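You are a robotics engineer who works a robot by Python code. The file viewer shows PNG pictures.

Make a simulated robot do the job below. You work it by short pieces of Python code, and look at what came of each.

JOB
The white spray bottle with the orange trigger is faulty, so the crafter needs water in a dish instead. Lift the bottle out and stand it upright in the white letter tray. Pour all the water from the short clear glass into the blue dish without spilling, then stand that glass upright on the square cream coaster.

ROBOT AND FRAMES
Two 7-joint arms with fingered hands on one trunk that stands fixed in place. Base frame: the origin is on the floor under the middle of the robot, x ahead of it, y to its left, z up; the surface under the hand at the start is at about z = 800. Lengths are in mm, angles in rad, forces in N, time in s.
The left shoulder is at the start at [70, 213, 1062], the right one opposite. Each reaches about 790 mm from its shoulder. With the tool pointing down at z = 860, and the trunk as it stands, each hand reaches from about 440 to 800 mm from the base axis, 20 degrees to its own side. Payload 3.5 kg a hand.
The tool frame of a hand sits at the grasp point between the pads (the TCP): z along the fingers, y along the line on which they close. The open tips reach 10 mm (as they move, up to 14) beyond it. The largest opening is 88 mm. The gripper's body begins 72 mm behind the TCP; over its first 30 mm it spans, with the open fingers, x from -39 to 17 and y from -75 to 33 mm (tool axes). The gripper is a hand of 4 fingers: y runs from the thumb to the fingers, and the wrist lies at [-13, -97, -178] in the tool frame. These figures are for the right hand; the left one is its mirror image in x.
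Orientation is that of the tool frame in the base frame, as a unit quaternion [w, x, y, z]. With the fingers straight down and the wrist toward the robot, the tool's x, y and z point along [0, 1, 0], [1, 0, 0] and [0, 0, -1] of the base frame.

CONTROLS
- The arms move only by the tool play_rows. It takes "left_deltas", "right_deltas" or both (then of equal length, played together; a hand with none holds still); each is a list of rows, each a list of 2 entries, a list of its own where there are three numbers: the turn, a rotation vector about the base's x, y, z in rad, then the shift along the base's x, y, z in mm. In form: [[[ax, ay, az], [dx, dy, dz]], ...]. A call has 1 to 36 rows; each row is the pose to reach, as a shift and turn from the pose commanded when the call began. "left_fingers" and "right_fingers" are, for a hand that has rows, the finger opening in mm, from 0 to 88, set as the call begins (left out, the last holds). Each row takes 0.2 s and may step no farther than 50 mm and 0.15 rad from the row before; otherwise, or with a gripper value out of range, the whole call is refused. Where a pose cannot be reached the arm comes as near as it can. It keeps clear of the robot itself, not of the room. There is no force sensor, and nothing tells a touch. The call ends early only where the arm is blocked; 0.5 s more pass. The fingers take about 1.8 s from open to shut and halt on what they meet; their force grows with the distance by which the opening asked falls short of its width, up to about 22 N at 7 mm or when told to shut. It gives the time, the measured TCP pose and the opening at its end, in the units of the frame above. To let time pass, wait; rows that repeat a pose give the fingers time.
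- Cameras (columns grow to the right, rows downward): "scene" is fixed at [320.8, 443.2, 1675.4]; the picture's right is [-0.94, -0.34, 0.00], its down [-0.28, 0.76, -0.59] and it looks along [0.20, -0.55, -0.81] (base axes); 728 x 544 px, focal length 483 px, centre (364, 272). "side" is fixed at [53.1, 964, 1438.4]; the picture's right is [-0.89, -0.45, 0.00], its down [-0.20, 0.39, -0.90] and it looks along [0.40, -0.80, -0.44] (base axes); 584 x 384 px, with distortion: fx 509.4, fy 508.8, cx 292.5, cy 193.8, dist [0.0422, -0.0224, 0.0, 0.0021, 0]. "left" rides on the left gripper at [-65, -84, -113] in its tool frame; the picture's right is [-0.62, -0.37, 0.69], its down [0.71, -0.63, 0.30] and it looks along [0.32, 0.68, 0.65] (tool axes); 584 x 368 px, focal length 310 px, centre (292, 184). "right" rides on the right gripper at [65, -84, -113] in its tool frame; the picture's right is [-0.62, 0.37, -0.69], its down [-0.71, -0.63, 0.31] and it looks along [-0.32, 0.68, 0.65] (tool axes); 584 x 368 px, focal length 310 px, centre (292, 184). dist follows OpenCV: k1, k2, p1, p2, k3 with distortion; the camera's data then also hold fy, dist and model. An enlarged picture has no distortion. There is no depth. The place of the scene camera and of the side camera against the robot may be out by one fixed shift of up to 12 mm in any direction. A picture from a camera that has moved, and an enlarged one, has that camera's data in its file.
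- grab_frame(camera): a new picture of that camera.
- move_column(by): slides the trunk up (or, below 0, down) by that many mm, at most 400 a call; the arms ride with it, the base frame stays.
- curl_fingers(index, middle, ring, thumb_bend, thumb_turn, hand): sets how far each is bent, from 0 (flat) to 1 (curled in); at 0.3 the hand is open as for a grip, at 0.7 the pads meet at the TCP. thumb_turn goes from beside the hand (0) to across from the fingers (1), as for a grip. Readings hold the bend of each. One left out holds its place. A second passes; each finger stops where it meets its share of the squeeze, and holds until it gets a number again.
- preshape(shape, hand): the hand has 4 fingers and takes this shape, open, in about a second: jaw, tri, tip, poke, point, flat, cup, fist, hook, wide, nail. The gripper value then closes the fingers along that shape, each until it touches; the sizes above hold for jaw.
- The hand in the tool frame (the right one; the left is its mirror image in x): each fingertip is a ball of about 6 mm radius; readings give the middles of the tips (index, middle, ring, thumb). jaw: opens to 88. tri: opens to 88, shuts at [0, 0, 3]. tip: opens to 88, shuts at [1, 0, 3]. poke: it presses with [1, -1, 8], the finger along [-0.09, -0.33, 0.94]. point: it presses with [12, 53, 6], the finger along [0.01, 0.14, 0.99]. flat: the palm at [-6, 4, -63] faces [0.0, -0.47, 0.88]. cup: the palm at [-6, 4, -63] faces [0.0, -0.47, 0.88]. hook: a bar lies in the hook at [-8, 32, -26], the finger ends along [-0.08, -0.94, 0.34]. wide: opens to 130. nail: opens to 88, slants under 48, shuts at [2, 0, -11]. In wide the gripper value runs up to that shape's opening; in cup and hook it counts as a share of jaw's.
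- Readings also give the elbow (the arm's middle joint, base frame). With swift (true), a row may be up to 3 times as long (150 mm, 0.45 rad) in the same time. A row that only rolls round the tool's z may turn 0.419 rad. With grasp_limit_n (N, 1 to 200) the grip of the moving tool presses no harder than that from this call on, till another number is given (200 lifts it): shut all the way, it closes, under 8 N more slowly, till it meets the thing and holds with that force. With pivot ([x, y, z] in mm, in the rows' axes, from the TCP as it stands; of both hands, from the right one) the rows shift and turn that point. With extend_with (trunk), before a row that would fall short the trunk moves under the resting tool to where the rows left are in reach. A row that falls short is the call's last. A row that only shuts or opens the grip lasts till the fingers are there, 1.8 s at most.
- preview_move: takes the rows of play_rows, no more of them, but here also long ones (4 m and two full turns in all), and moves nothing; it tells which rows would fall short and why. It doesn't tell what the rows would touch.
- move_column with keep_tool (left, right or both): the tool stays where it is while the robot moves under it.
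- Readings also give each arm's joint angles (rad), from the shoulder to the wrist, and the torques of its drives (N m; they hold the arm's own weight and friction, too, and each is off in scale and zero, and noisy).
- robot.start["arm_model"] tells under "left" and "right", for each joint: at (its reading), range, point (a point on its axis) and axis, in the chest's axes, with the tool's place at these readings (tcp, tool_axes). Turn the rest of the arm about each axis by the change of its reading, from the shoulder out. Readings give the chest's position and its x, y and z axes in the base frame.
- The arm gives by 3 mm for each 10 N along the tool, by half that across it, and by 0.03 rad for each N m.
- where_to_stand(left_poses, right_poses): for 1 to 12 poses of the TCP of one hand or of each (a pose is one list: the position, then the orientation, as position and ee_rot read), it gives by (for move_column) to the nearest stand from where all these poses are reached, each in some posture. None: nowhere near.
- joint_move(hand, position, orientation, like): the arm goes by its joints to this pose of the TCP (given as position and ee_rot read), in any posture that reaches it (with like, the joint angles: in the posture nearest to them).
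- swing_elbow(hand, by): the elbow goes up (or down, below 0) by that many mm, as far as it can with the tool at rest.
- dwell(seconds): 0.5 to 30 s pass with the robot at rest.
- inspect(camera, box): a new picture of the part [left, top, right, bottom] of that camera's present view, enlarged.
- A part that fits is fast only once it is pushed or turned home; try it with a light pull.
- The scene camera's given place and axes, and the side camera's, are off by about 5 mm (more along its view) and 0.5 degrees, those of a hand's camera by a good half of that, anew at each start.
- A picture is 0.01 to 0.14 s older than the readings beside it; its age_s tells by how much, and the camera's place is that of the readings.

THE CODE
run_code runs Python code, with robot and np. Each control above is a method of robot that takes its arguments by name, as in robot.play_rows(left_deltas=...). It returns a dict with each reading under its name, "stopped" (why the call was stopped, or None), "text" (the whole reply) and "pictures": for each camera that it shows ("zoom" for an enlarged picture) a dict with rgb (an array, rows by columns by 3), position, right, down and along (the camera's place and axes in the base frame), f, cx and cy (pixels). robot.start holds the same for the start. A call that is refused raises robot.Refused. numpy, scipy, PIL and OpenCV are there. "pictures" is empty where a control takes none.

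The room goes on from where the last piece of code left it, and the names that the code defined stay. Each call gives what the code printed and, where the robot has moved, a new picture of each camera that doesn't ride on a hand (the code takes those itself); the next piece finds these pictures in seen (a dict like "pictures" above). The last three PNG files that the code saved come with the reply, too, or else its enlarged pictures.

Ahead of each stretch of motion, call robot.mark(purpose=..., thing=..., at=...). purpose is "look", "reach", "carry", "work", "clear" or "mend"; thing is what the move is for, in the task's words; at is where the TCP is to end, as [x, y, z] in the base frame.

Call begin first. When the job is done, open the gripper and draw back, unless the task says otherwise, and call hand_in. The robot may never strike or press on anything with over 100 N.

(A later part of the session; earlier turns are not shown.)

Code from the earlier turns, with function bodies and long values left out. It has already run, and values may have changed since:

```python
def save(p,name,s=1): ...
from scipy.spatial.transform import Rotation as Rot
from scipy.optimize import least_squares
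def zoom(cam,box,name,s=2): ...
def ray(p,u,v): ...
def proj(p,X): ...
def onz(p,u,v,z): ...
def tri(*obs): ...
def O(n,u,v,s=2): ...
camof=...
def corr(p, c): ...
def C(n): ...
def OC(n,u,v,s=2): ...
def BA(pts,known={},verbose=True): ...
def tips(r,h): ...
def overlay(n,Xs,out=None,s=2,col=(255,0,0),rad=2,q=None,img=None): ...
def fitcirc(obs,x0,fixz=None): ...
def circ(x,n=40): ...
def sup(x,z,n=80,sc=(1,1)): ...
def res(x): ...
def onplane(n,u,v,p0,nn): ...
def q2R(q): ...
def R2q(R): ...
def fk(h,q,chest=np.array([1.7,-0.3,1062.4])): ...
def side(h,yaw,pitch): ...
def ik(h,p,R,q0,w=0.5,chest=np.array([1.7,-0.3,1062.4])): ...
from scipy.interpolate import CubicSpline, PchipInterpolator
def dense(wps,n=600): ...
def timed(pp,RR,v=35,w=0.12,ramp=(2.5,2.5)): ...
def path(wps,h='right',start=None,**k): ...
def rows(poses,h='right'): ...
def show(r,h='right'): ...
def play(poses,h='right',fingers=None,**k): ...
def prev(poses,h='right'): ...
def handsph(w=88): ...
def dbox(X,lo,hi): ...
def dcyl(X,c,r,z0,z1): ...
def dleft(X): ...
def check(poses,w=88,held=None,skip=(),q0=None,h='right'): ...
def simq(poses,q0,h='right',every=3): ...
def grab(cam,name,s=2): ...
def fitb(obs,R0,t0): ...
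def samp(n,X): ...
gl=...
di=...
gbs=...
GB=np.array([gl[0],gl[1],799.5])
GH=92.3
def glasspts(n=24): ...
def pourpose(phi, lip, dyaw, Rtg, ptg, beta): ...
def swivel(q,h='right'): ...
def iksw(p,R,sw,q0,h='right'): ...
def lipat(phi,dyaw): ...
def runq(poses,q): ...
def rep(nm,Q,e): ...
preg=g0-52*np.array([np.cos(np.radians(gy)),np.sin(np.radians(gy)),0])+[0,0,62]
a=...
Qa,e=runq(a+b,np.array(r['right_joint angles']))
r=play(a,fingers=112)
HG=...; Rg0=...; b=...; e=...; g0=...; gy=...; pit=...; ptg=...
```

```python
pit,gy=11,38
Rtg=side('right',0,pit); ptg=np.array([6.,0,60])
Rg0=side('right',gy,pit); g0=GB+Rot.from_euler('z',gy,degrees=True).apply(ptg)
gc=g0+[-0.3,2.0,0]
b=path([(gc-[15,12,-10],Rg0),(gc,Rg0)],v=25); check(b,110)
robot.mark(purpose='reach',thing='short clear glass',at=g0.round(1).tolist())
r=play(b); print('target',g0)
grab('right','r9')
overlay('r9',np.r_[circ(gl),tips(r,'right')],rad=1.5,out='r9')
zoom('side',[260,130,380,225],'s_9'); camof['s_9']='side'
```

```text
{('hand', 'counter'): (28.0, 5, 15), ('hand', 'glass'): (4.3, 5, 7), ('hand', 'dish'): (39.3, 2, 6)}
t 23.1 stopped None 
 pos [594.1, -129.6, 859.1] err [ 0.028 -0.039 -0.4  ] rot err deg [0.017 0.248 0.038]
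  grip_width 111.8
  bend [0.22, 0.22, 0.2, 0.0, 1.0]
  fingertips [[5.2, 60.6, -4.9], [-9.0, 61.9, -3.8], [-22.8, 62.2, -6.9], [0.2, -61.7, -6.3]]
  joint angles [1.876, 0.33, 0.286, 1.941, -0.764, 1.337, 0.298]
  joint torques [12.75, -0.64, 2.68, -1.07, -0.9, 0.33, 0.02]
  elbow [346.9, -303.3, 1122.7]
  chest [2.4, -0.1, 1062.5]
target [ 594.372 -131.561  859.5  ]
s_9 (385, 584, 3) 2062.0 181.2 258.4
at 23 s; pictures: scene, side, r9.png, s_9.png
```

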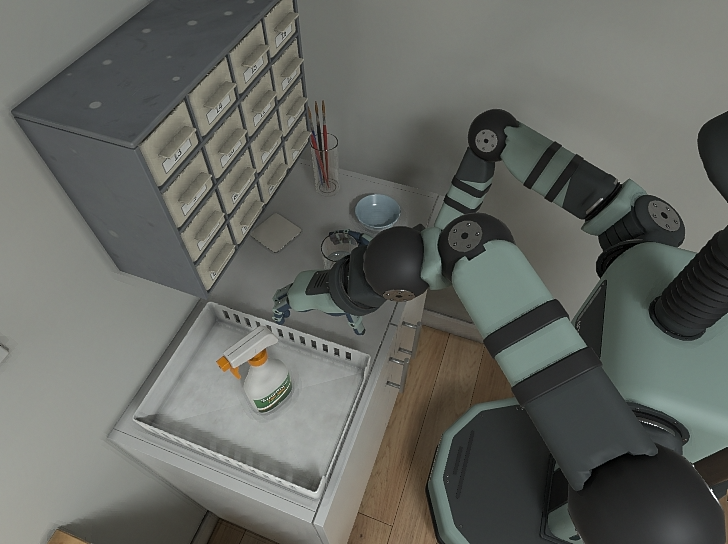

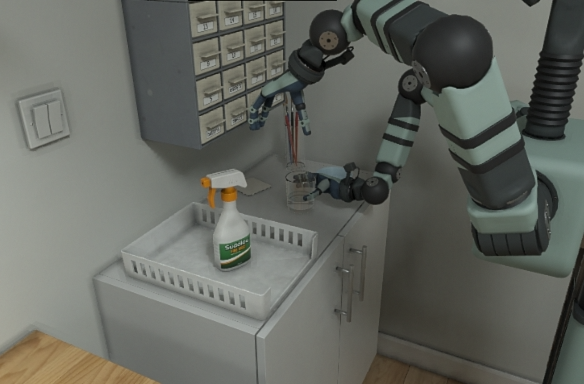

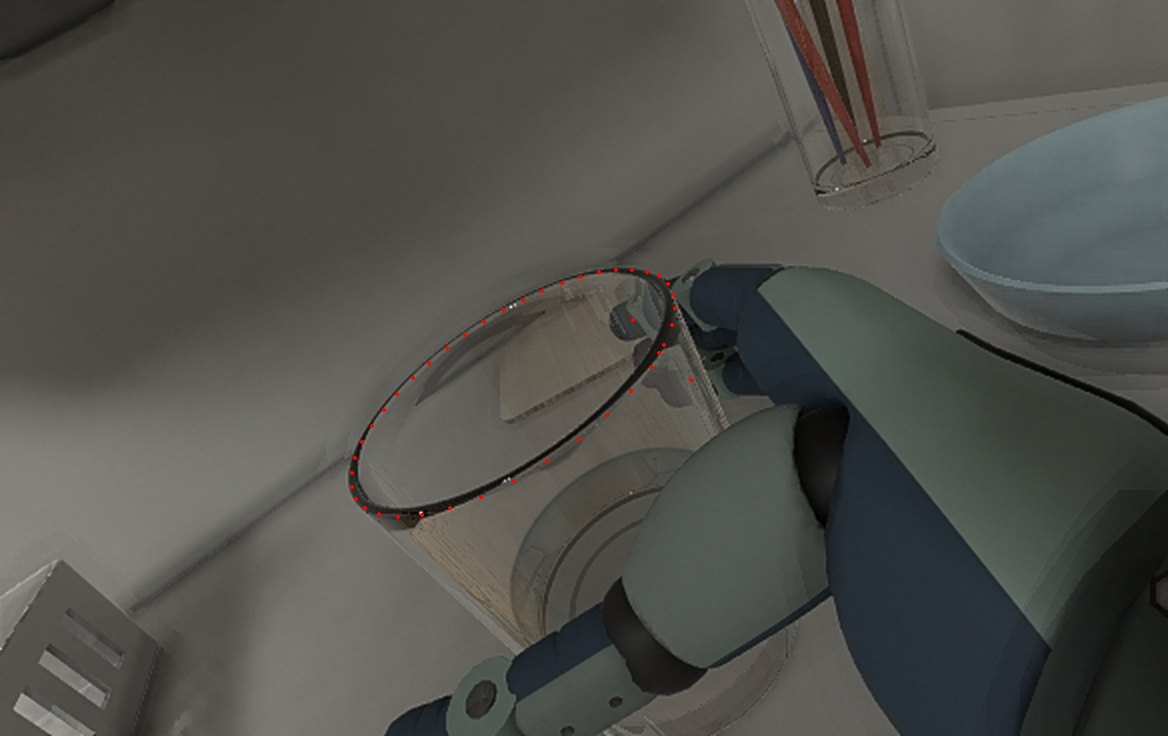

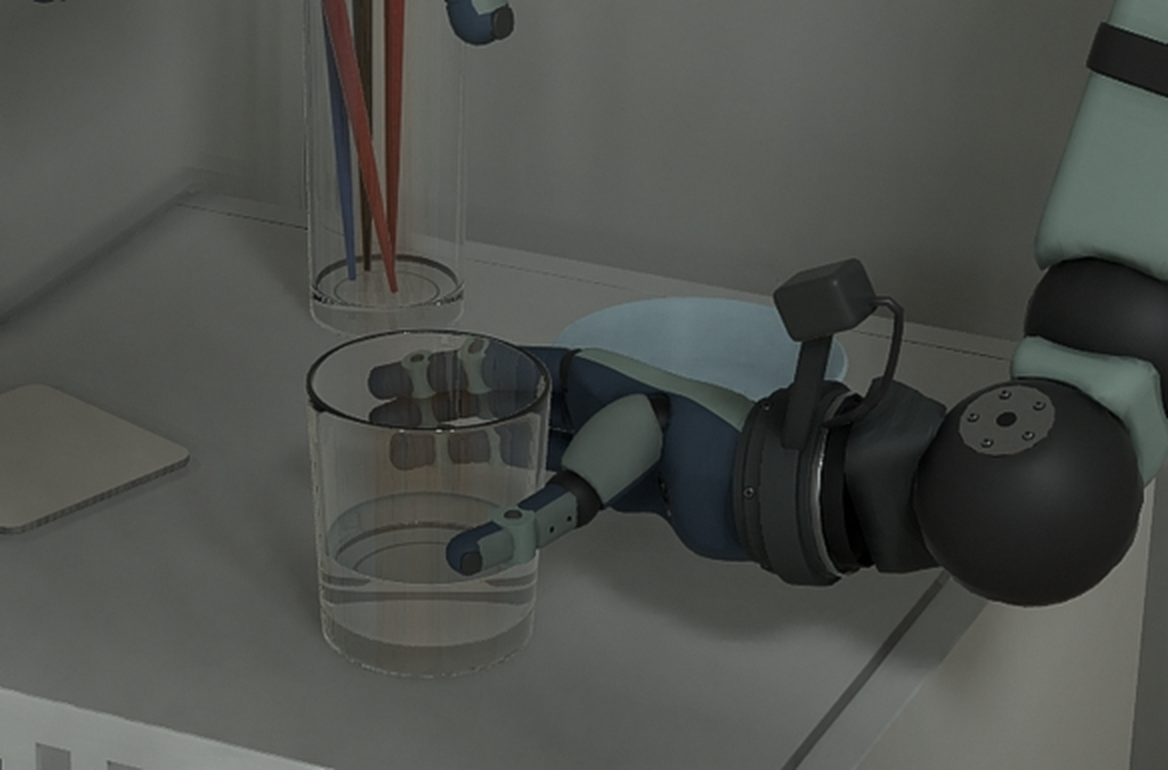

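```python
gc2=gc+1.6*Rg0[:,1]
r=play([(gc2,Rg0)]*7,fingers=0)
grab('right','r10')
overlay('r10',np.r_[circ(gl),tips(r,'right')],rad=1.5,out='r10')
zoom('side',[260,130,380,225],'s_10'); camof['s_10']='side'
```

```text
t 25.0 stopped None 
 pos [594.9, -130.4, 859.3] err [-0.157  0.422 -0.2  ] rot err deg [-0.083  0.043  0.058]
  grip_width 78.9
  bend [0.32, 0.38, 0.39, 0.35, 0.97]
  fingertips [[4.8, 47.4, 1.5], [-8.3, 40.9, 2.8], [-22.9, 41.2, -0.5], [-0.1, -48.1, 2.5]]
  joint angles [1.878, 0.332, 0.284, 1.939, -0.763, 1.332, 0.298]
  joint torques [13.08, -0.56, 2.41, -0.88, -0.89, 0.42, -0.03]
  elbow [346.9, -303.3, 1122.7]
  chest [2.6, -0.3, 1062.6]
s_10 (385, 584, 3) 2062.0 181.2 258.4
at 25 s; pictures: scene, side, r10.png, s_10.png
```

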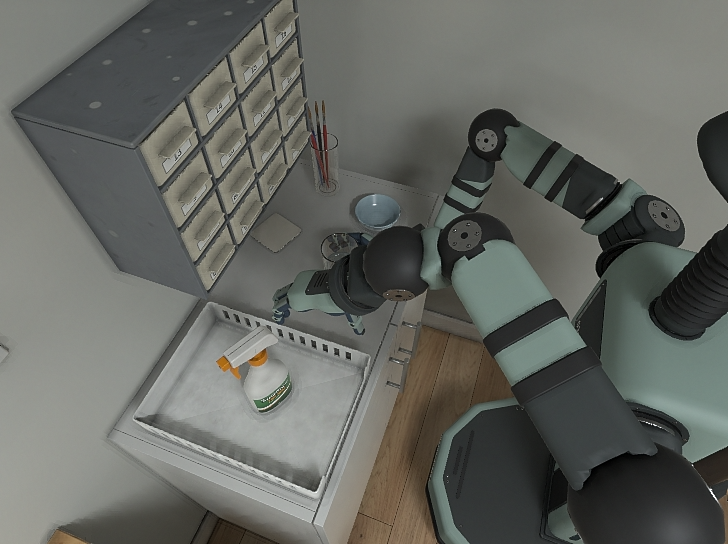

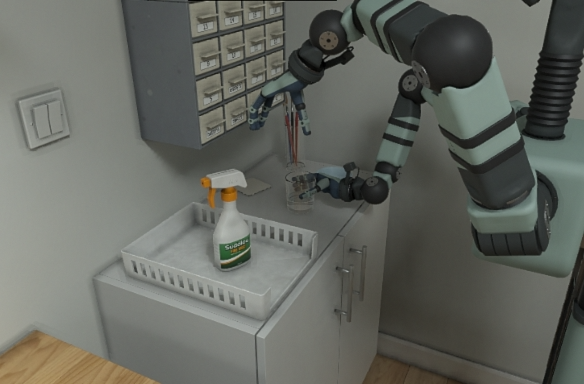

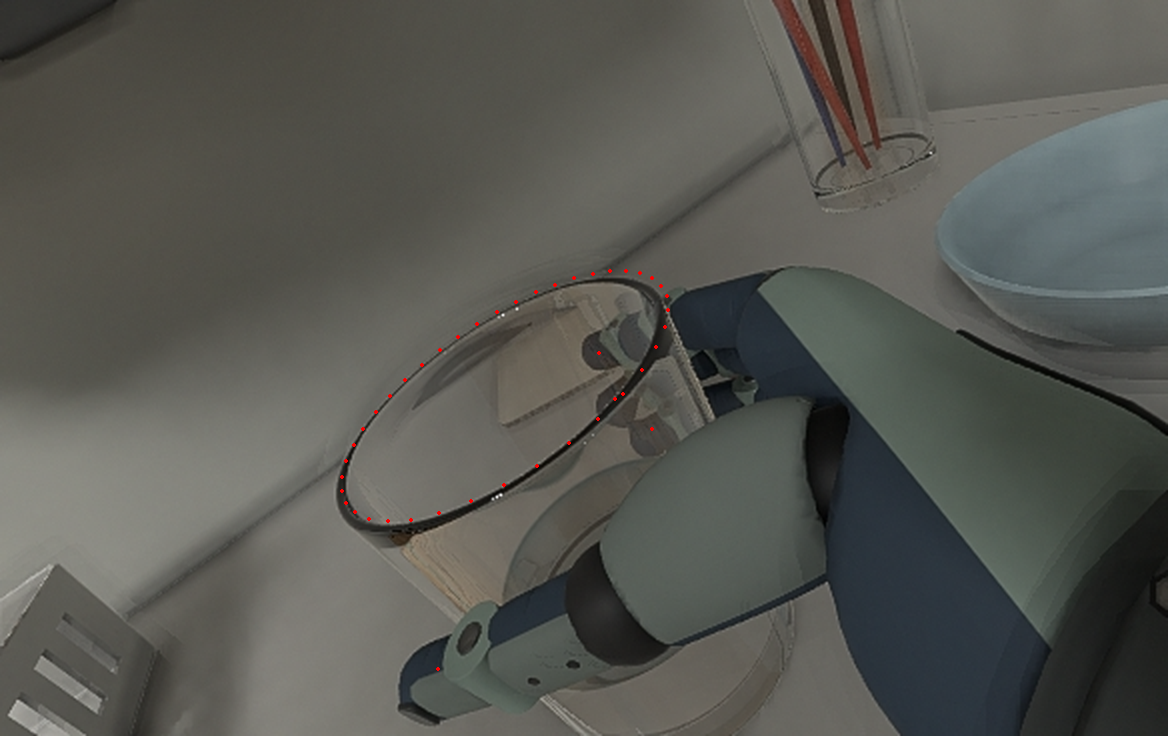

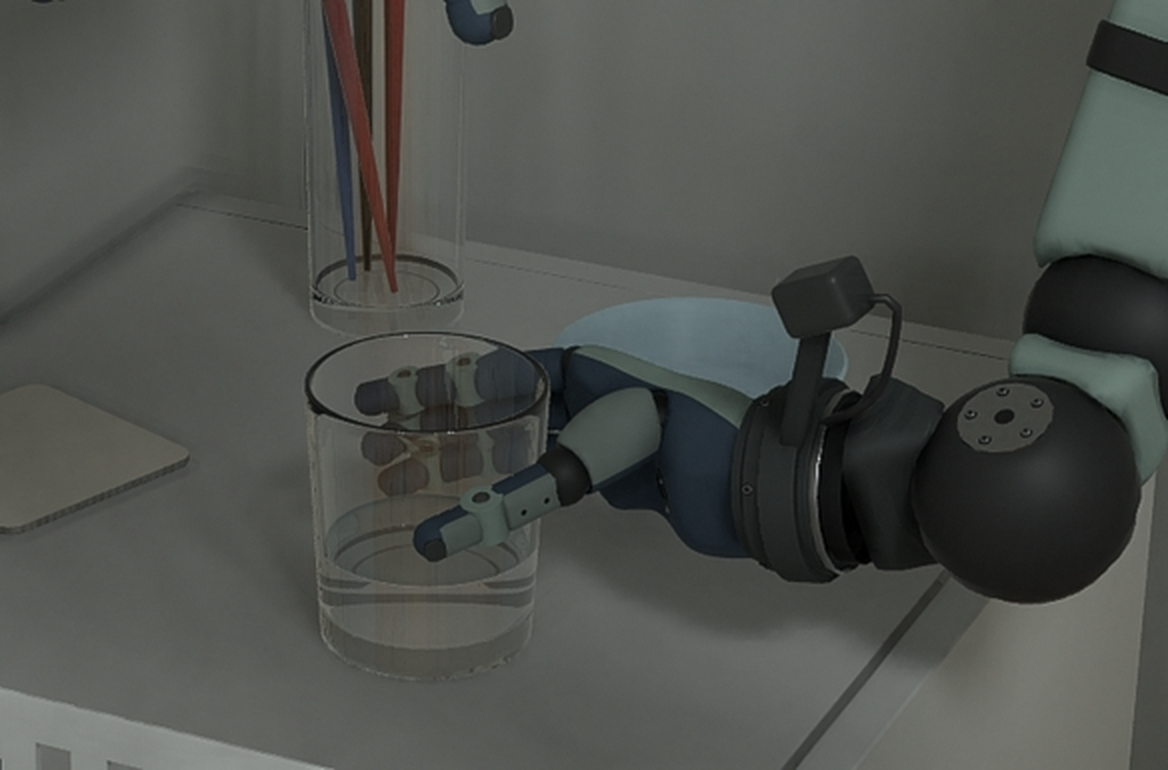

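```python
pm0=np.array(r['right_position']);Rm0=q2R(r['right_ee_rot'])
def rimfit(obs,c0,n0,Rr=39.3):
    n0=np.array(n0,float); e1=np.cross(n0,[0.3,0.5,0.1]); e1/=np.linalg.norm(e1); e2=np.cross(n0,e1)
    t=np.linspace(0,2*np.pi,720,endpoint=False)
    def ring(x):
        n=n0+x[3]*e1+x[4]*e2; n/=np.linalg.norm(n); a=np.cross(n,e2); a/=np.linalg.norm(a); b=np.cross(n,a)
        return x[:3]+Rr*(np.outer(np.cos(t),a)+np.outer(np.sin(t),b)),n
    def res(x):
        X,n=ring(x); out=[]
        for nm,Lp in obs.items():
            q=C(nm); uv=proj(q,X); sc=np.linalg.norm(x[:3]-q['position'])/q['f']
            for u,v in Lp:
                p=np.array([(u+.5)/2-.5,(v+.5)/2-.5]); i=np.linalg.norm(uv-p,axis=1).argmin(); tg=uv[(i+1)%720]-uv[i-1]; tg/=np.linalg.norm(tg)
                out.append(((p-uv[i])@[-tg[1],tg[0]])*sc)
        return np.array(out)
    s=least_squares(res,np.r_[c0,0,0],diff_step=None,x_scale=[1,1,1,.03,.03]); X,n=ring(s.x)
    print('rim',s.x[:3],'axis',n,'res',np.round(s.fun,1)); return s.x[:3],n
c10,n10=rimfit({'r10':[(341,500),(380,405),(470,330),(600,279),(661,310),(620,402),(510,490),(390,529)],'s_10':[(306,388),(549,387),(428,332),(428,431)]},gl[:3],[0,0,1])
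print('in tool',(c10-pm0)@Rm0,n10@Rm0)
robot.mark(purpose='carry',thing='short clear glass',at=[570,-375,905])
U=path([(gc2+[0,-1,25],Rg0),(gc2+[-2,-12,56],Rg0)],v=16,ramp=(3,2))
r=play(U)
grab('right','r11')
zoom('side',[260,120,380,215],'s_11'); camof['s_11']='side'
```

```text
rim [ 589.585 -133.762  891.204] axis [-0.017 -0.005  1.   ] res [-0.2  0.  -0.2 -0.2 -0.2  0.1  0.2  0.2  0.5  0.3  0.4 -0.7]
in tool [ 30.106  -0.607 -12.275] [ 0.978 -0.005 -0.208]
t 26.8 stopped None 
 pos [593.5, -141.7, 915.2] err [ 0.443  1.122 -0.3  ] rot err deg [0.069 0.095 0.043]
  grip_width 74.0
  bend [0.36, 0.4, 0.4, 0.35, 0.99]
  fingertips [[4.3, 43.2, 3.7], [-10.9, 39.0, 3.7], [-23.2, 39.3, 1.1], [-0.3, -44.2, 3.1]]
  joint angles [2.002, 0.55, 0.435, 2.073, -0.579, 1.255, 0.227]
  joint torques [14.29, -0.43, 5.14, -1.48, -1.52, 0.34, 0.06]
  elbow [313.9, -359.5, 1145.1]
  chest [4.8, -0.9, 1062.3]
s_11 (385, 584, 3) 2063.7 181.0 299.0
at 27 s; pictures: scene, side, r11.png, s_11.png
```

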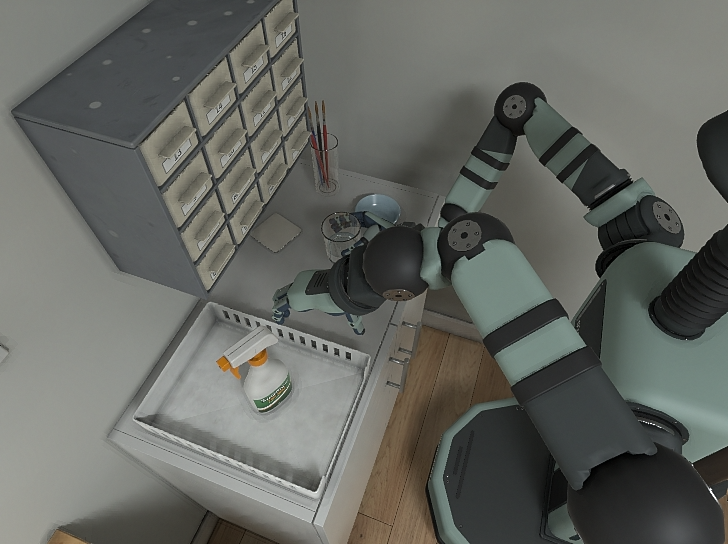

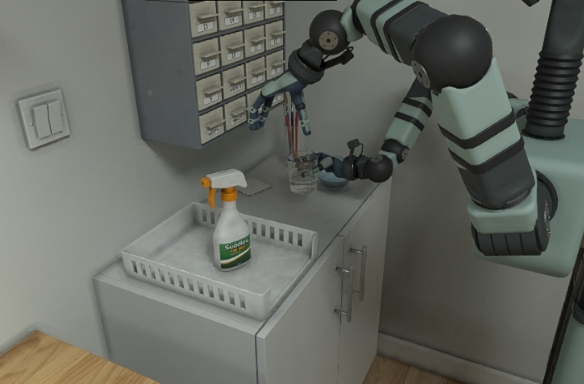

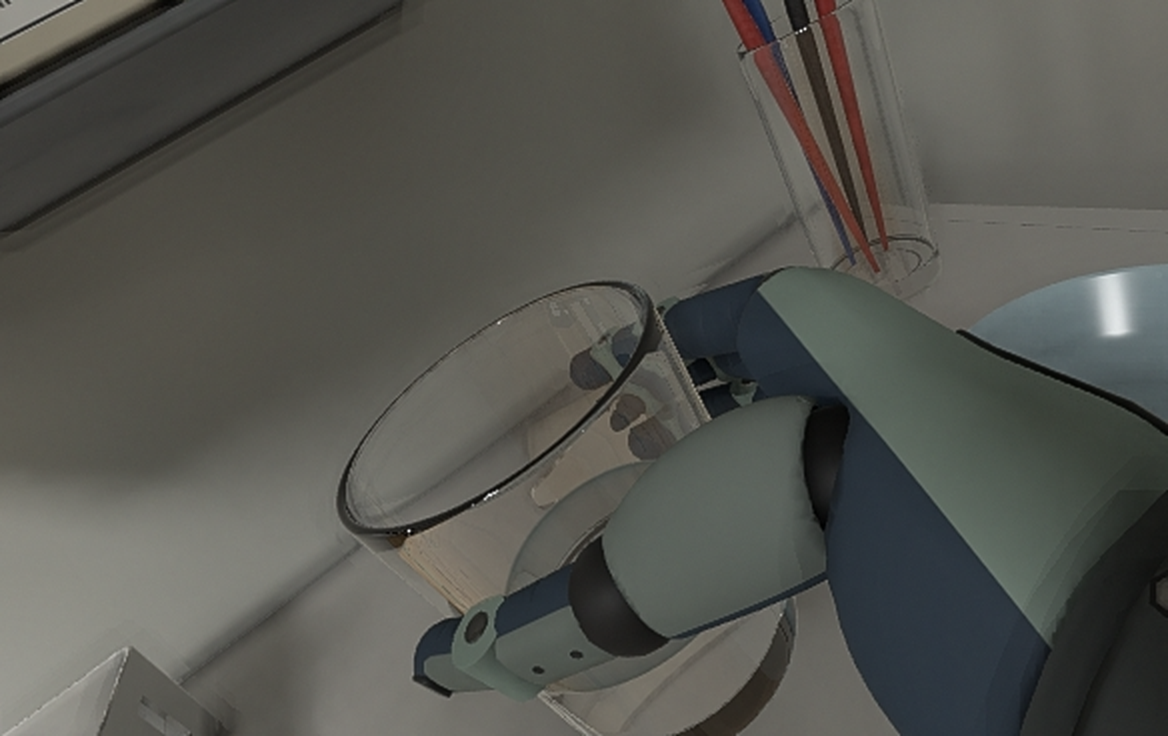

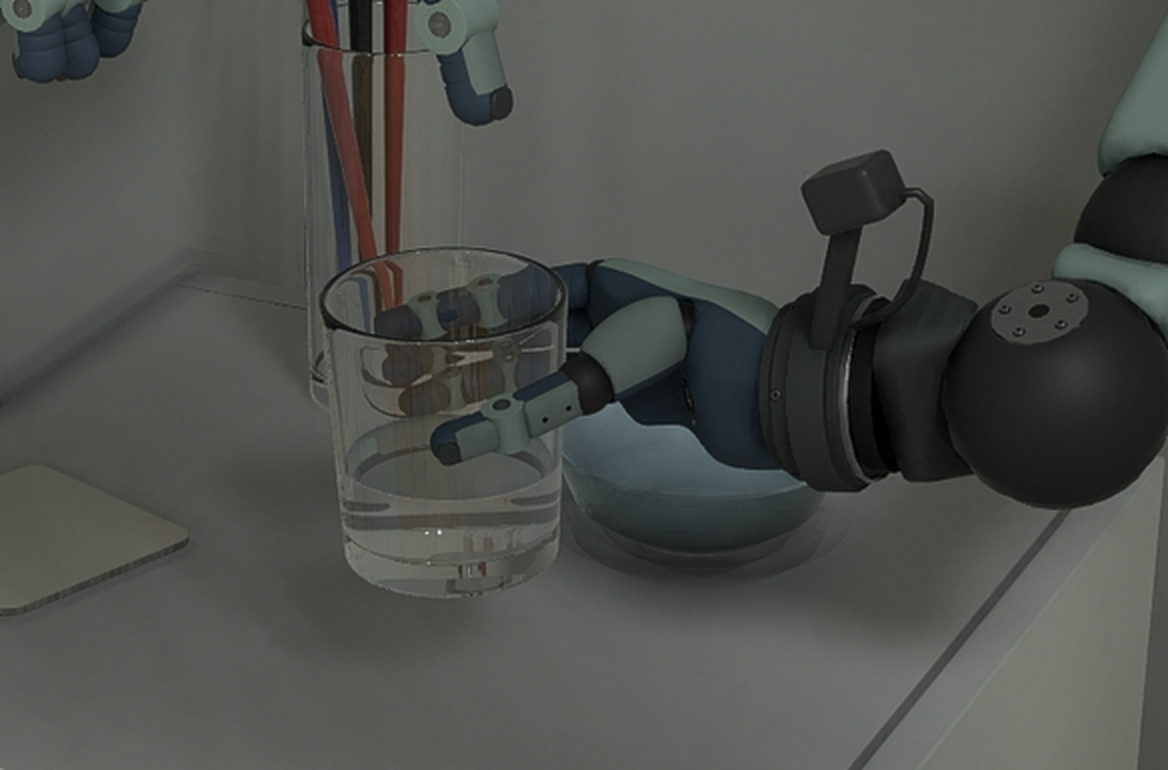

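```python
pm=np.array(r['right_position']);Rm=q2R(r['right_ee_rot'])
c11,n11=rimfit({'r11':[(340,505),(382,408),(470,337),(600,283),(652,315),(610,400),(500,489),(385,534)],'s_11':[(321,301),(567,288),(445,248),(445,341)]},c10+[0,-10,56],[0,0,1])
ct,nt=(c11-pm)@Rm,n11@Rm; print('in tool',ct,nt)
def setgrip(ct,nt):
    global Rtg,ptg,HG
    nt=nt/np.linalg.norm(nt); xg=np.array([0,0,1.])-nt*nt[2]; xg/=np.linalg.norm(xg); yg=np.cross(nt,xg)
    Rtg=np.array([xg,yg,nt]); ptg=-Rtg@(ct-GH*nt); HG=np.c_[(glasspts()-ptg)@Rtg,np.zeros(240)]; print('tcp in glass',ptg)
setgrip(ct,nt)
beta,dyaw=45,86
PP=lambda f:pourpose(f,lipat(f,dyaw),dyaw,Rtg,ptg,beta)
for f in(0,10,20,35,48,60,75,90,110): print(f,PP(f)[0],lipat(f,dyaw))
p20,R20=PP(20); p0_,R0_=PP(4)
E=path([(np.array([578,-270,919.]),R0_),(p20+[0,6,0],PP(18)[1]),PP(33),PP(46)],v=30,w=0.11,ramp=(3,3))
check(E,76,HG,skip=('glass',)); pp=[PP(f) for f in np.arange(46,112,3)]; check(pp,76,HG,skip=('glass',))
Q,e=runq(E+pp,np.array(r['right_joint angles'])); rep('all',Q,e); prev(E+pp[::2])
for p,R in E: print(np.round(p),round(np.degrees(np.arccos((R@nt)[2])),1))
```

```text
rim [ 588.405 -143.14   947.2  ] axis [0.02  0.016 1.   ] res [-0.5  0.6 -0.2 -0.3 -0.2  0.1 -0.3  0.3  0.2  0.4  0.  -0. ]
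in tool [ 30.467  -2.069 -10.932] [ 0.986 -0.003 -0.166]
tcp in glass [ 5.712 -1.988 60.434]
0 [ 567.668 -357.97   918.134] [ 564.739 -321.812  950.   ]
10 [ 567.216 -364.443  920.846] [ 564.634 -323.308  946.   ]
20 [ 566.85  -369.678  924.322] [ 564.53  -324.804  942.   ]
35 [ 566.48  -374.97   913.969] [ 564.373 -327.049  919.5  ]
48 [ 566.426 -375.741  903.464] [ 564.32  -327.797  898.133]
60 [ 566.576 -373.596  895.128] [ 564.32  -327.797  880.   ]
75 [ 567.097 -366.147  891.897] [ 564.46  -325.802  865.5  ]
90 [ 567.808 -355.975  893.866] [ 564.599 -323.807  858.   ]
110 [ 569.132 -337.033  902.602] [ 564.934 -319.018  858.   ]
{('hand', 'dish'): (40.7, 15, 3), ('hand', 'tall'): (65.6, 7, 0), ('held', 'counter'): (41.1, 15, 3), ('held', 'dish'): (17.9, 11, 3)}
{('hand', 'counter'): (54.7, 8, 3), ('hand', 'dish'): (19.2, 8, 3), ('hand', 'tall'): (68.6, 18, 1), ('held', 'counter'): (37.0, 3, 3), ('held', 'dish'): (19.8, 8, 99)}
   all e0.0 j2 0.31..0.77 j5 -1.00..-0.55 j6 0.66..1.31 j7 -1.05..0.23 step 0.14 elb y -424..-311 [ 296. -313. 1225.]
27 every row is in reach
right fingertips at the last pose, as now bent (base frame): [[603.0, -332.0, 926.0], [598.0, -346.0, 929.0], [593.0, -356.0, 936.0], [539.0, -349.0, 869.0]]
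[ 593. -147.  916.] 1.4
[ 591. -161.  916.] 1.4
[ 588. -184.  916.] 1.5
[ 585. -212.  917.] 2.0
[ 582. -240.  918.] 2.9
[ 578. -267.  919.] 3.9
[ 575. -295.  920.] 5.8
[ 572. -323.  922.] 9.1
[ 568. -350.  924.] 13.8
[ 567. -366.  924.] 19.6
[ 567. -371.  921.] 25.5
[ 567. -374.  916.] 31.4
[ 566. -375.  912.] 37.2
[ 566. -376.  909.] 42.1
[ 566. -376.  906.] 45.0
[ 566. -376.  905.] 46.0
at 27 s; pictures: scene, side
```

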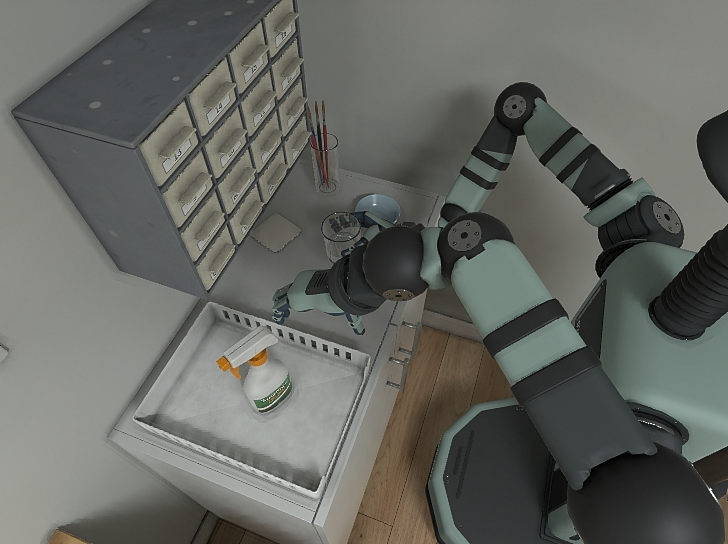

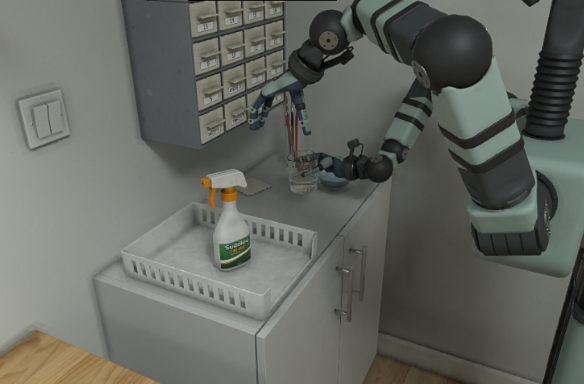

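```python
robot.mark(purpose='carry',thing='short clear glass',at=E[-1][0].round(1).tolist())
r=play(E)
def look(tag):
    grab('right','r'+tag)
    zoom('side',[295,125,385,205],'s_'+tag); camof['s_'+tag]='side'
    zoom('scene',[335,155,435,245],'c_'+tag); camof['c_'+tag]='scene'
look('12')
```

```text
t 31.2 stopped None 
 pos [566.8, -375.3, 906.5] err [0.385 0.598 1.236] rot err deg [0.002 0.151 0.04 ]
  grip_width 74.3
  bend [0.36, 0.4, 0.4, 0.34, 0.98]
  fingertips [[4.3, 43.2, 3.7], [-8.9, 39.0, 4.0], [-23.3, 38.3, 0.6], [0.4, -43.8, 3.0]]
  joint angles [2.316, 0.557, -0.466, 1.974, -1.044, 0.829, -0.367]
  joint torques [12.14, -5.59, 0.94, -2.62, -1.52, 0.56, 0.05]
  elbow [267.4, -381.7, 1210.1]
  chest [3.1, -0.8, 1062.3]
s_12 (385, 584, 3) 2448.7 64.2 330.9
c_12 (544, 728, 3) 2920.3 237.1 707.2
at 31 s; pictures: scene, side, r12.png, s_12.png, c_12.png
```

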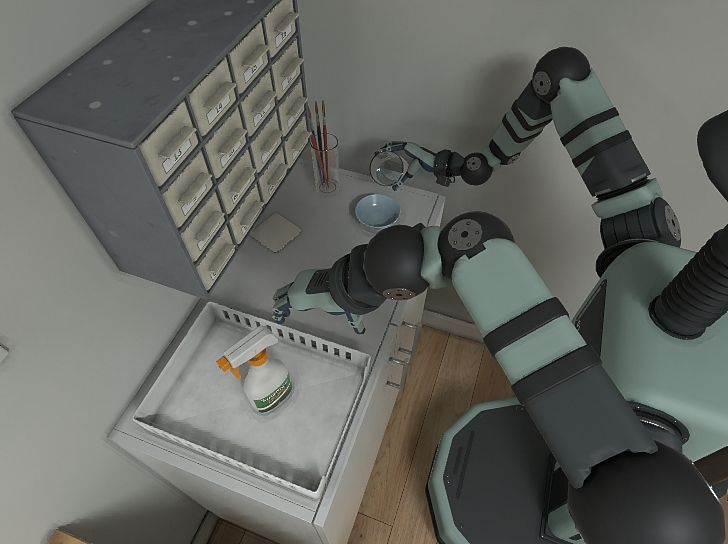

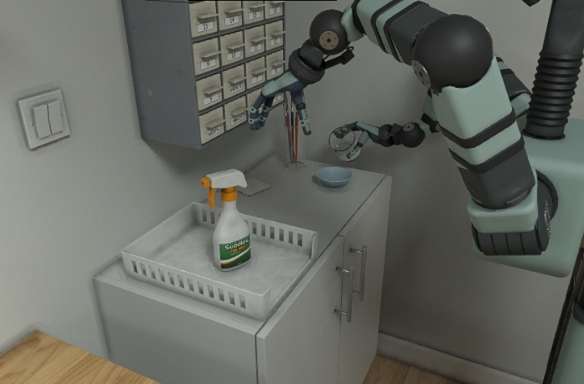

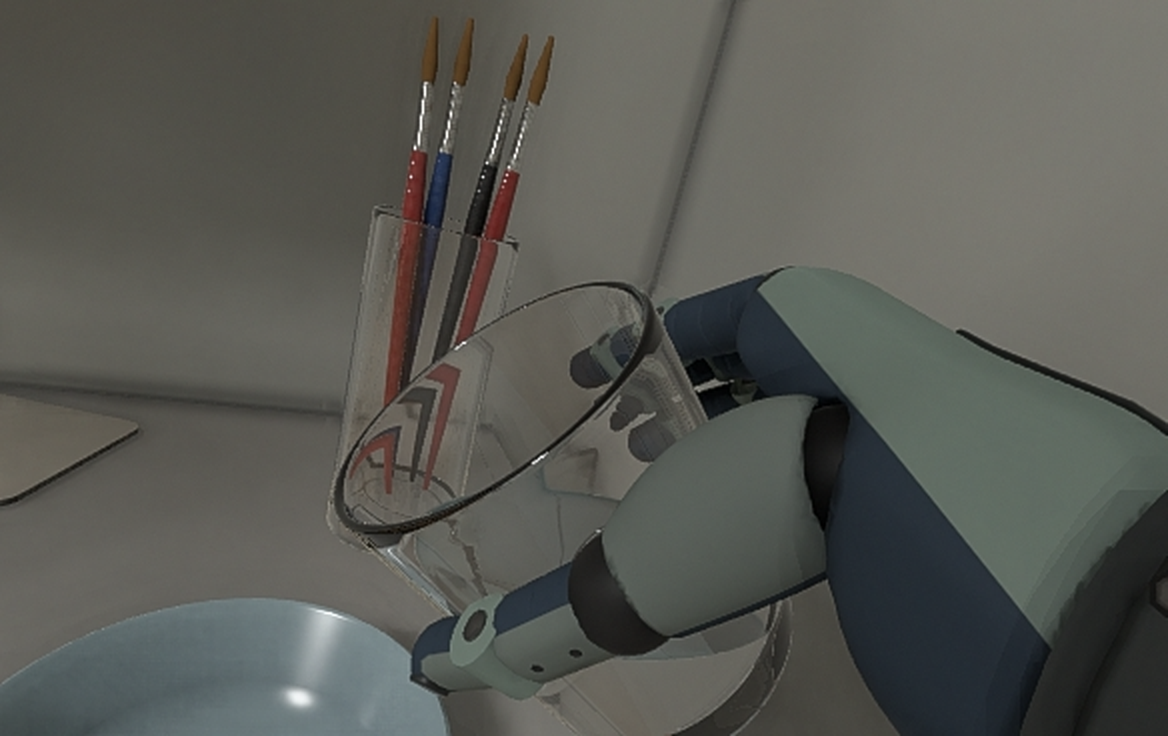

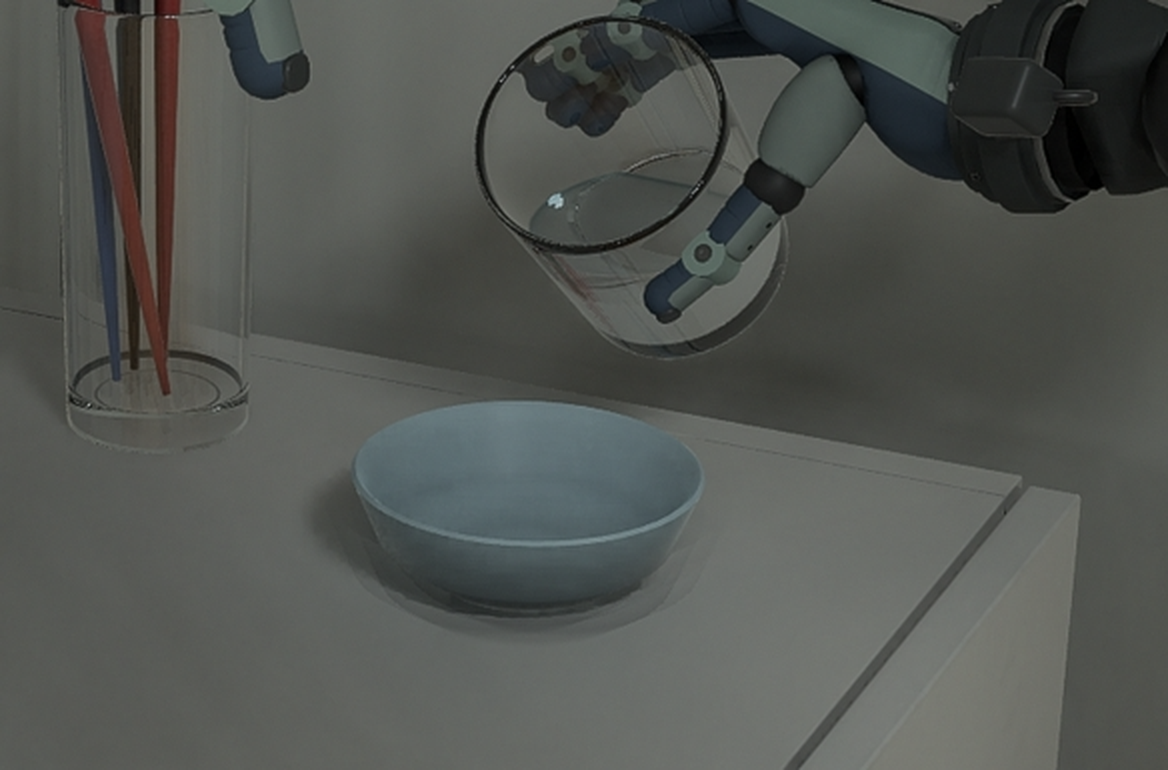

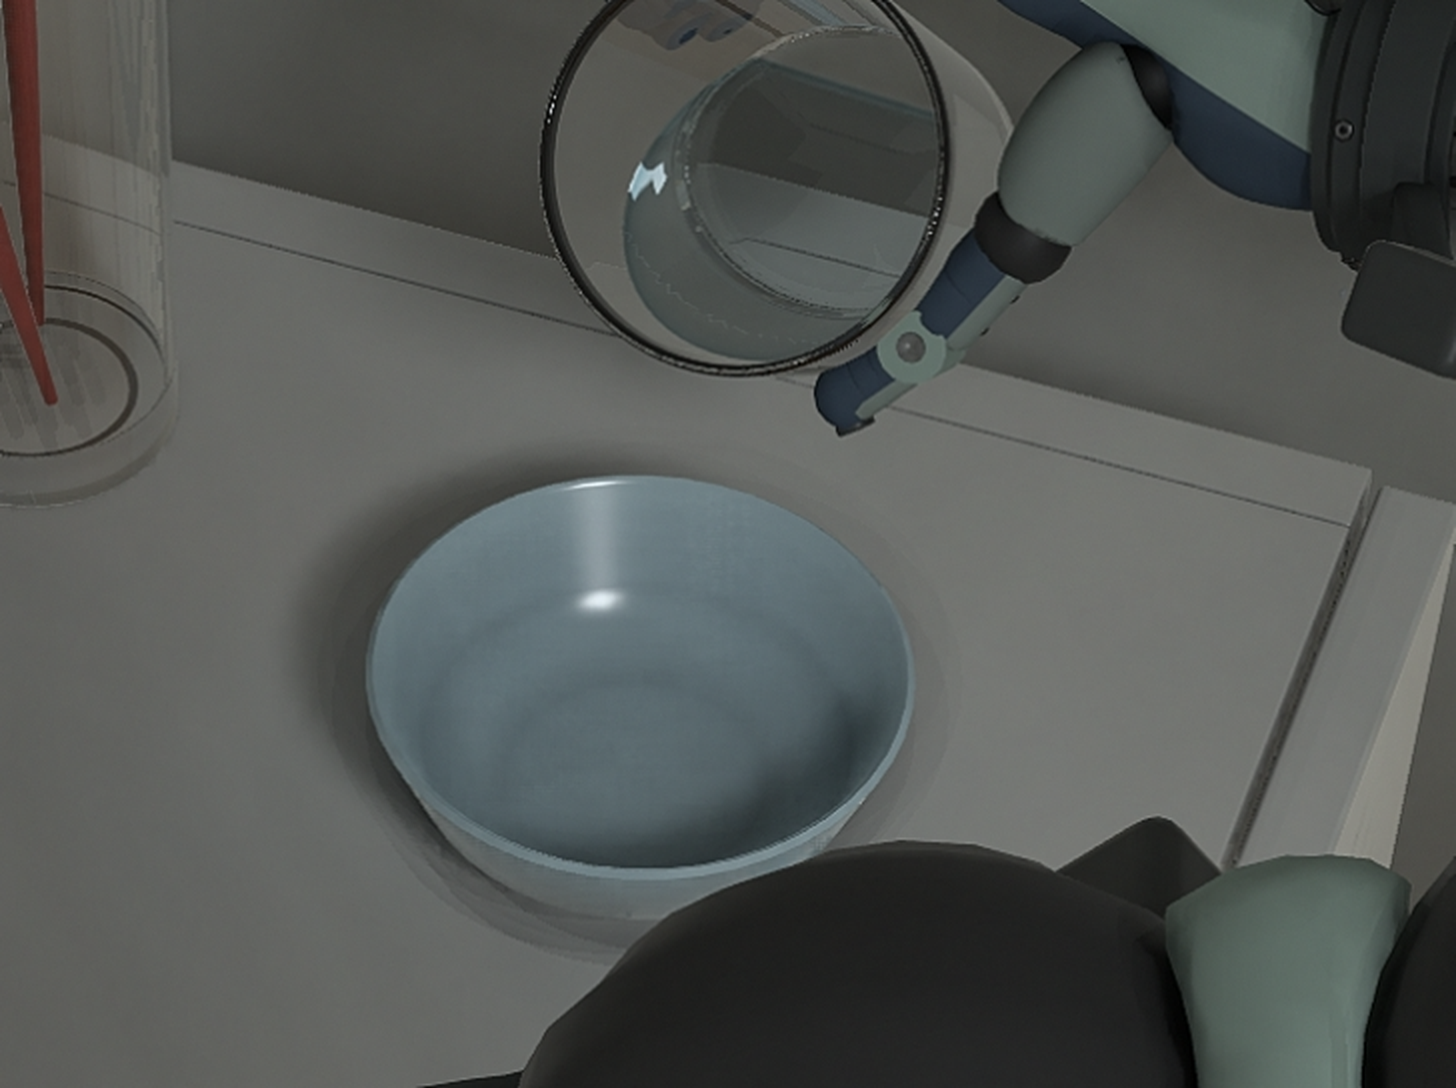

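```python
pm=np.array(r['right_position']);Rm=q2R(r['right_ee_rot'])
c12,n12=rimfit({'r12':[(339,505),(382,408),(470,337),(600,283),(652,315),(610,400),(500,485),(385,534)],'s_12':[(478,150),(724,115),(620,18),(580,250)],'c_12':[(546,175),(942,160),(740,371)]},pm+Rm@ct,Rm@nt)
print('in tool',(c12-pm)@Rm,n12@Rm)
dn=np.array([0,0,-1.])+n12*n12[2]; dn/=np.linalg.norm(dn); print('lip',c12+38.5*dn,'dish',di,'tilt',np.degrees(np.arccos(n12[2])))
d2,e=fitcirc({'s_12':[(352,470),(704,474),(528,401),(528,547)],'c_12':[(367,675),(914,682),(640,475),(642,880)],'r12':[(245,599),(100,629),(380,636),(447,725),(0,685)]},di); print(d2,e)
def lipat(phi,dyaw):
    d=np.array([np.cos(np.radians(dyaw)),np.sin(np.radians(dyaw)),0])
    z=PchipInterpolator([0,20,40,46,55,62,70,80,90,115],[950,942,912,901.6,882,869,860,854,852,854])(phi); b=np.interp(phi,[0,40,60,90,115],[-10,-16,-15,-12,-6])
    return np.array([di[0],di[1],float(z)])+b*d
ph=[47,49.5,52.5,55.5,58]+list(np.arange(60,90,1.8))+[90.7,93,95.6,98.5,101.5,104.5,107,108.5,109,109,109,109]
F=[PP(f) for f in ph]; print(len(F)); check(F,76,HG,skip=('glass',))
Q,e=runq(F,np.array(r['right_joint angles'])); rep('pour',Q,e); prev(F);None
```

```text
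rim [ 563.283 -354.43   930.27 ] axis [0.061 0.715 0.696] res [ 0.1  0.9  0.1 -0.6 -0.9  0.3 -0.3  1.1 -0.6 -0.1 -0.1 -0.1 -0.9 -1.  -1.8]
in tool [ 29.945  -1.645 -10.653] [ 0.987  0.006 -0.162]
lip [ 565.548 -327.718  902.637] dish [ 565.436 -311.836  834.603   53.824] tilt 45.868383175870974
[ 565.    -310.892  834.381   53.442] [ 0.4  0.2  1.   0.5  0.6  0.1  1.7 -0.6 -0.5 -0.1 -1.8 -0.8 -0.3]
34
{('hand', 'counter'): (45.8, 14, 3), ('hand', 'dish'): (10.3, 14, 3), ('held', 'counter'): (29.8, 6, 3), ('held', 'dish'): (12.4, 13, 123)}
   pour e0.0 j2 0.27..0.55 j5 -1.04..-0.54 j6 0.84..1.32 j7 -1.01..-0.36 step 0.05 elb y -379..-302 [ 301. -307. 1222.]
34 every row is in reach
right fingertips at the last pose, as now bent (base frame): [[603.0, -328.0, 922.0], [598.0, -340.0, 925.0], [593.0, -351.0, 933.0], [539.0, -347.0, 866.0]]
at 31 s; pictures: scene, side
```

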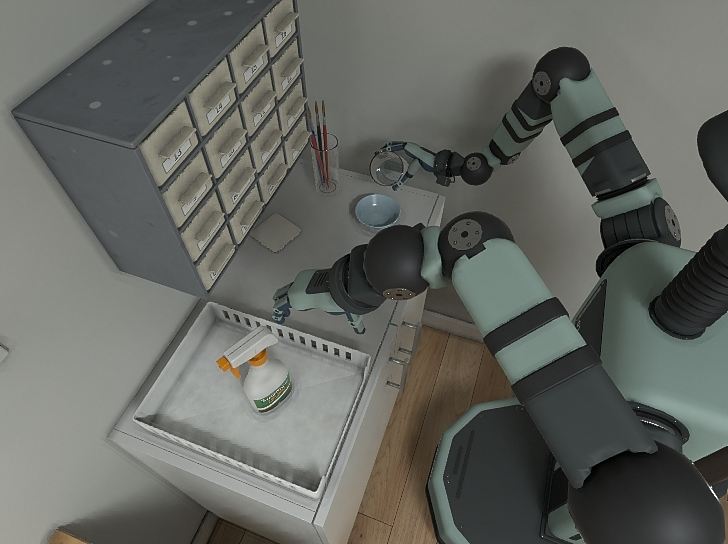

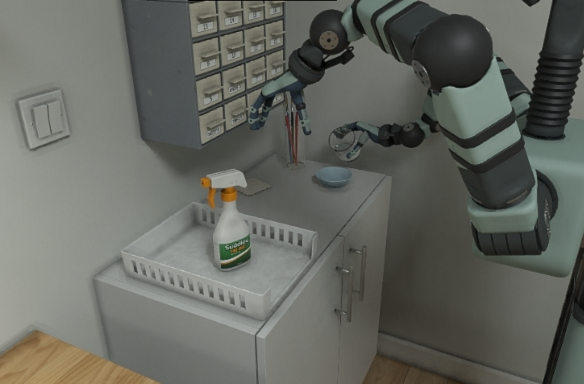

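```python
robot.mark(purpose='work',thing='pour the water from the short clear glass into the blue dish',at=F[-1][0].round(1).tolist())
r=play(F)
look('13')
```

```text
t 38.6 stopped None 
 pos [569.6, -338.2, 896.1] err [ 0.538 -0.154 -1.065] rot err deg [-0.049 -0.239 -0.007]
  grip_width 74.6
  bend [0.35, 0.4, 0.4, 0.34, 0.98]
  fingertips [[4.6, 44.3, 3.6], [-8.9, 39.0, 4.0], [-22.7, 38.2, 0.8], [0.4, -43.8, 3.0]]
  joint angles [2.272, 0.269, -0.248, 2.121, -0.576, 1.344, -0.998]
  joint torques [12.39, -2.87, 0.13, -2.8, -0.7, 1.04, -0.02]
  elbow [304.5, -298.4, 1224.2]
  chest [3.2, -1.0, 1061.5]
s_13 (385, 584, 3) 2448.7 64.2 330.9
c_13 (544, 728, 3) 2920.3 237.1 707.2
at 39 s; pictures: scene, side, r13.png, s_13.png, c_13.png
```

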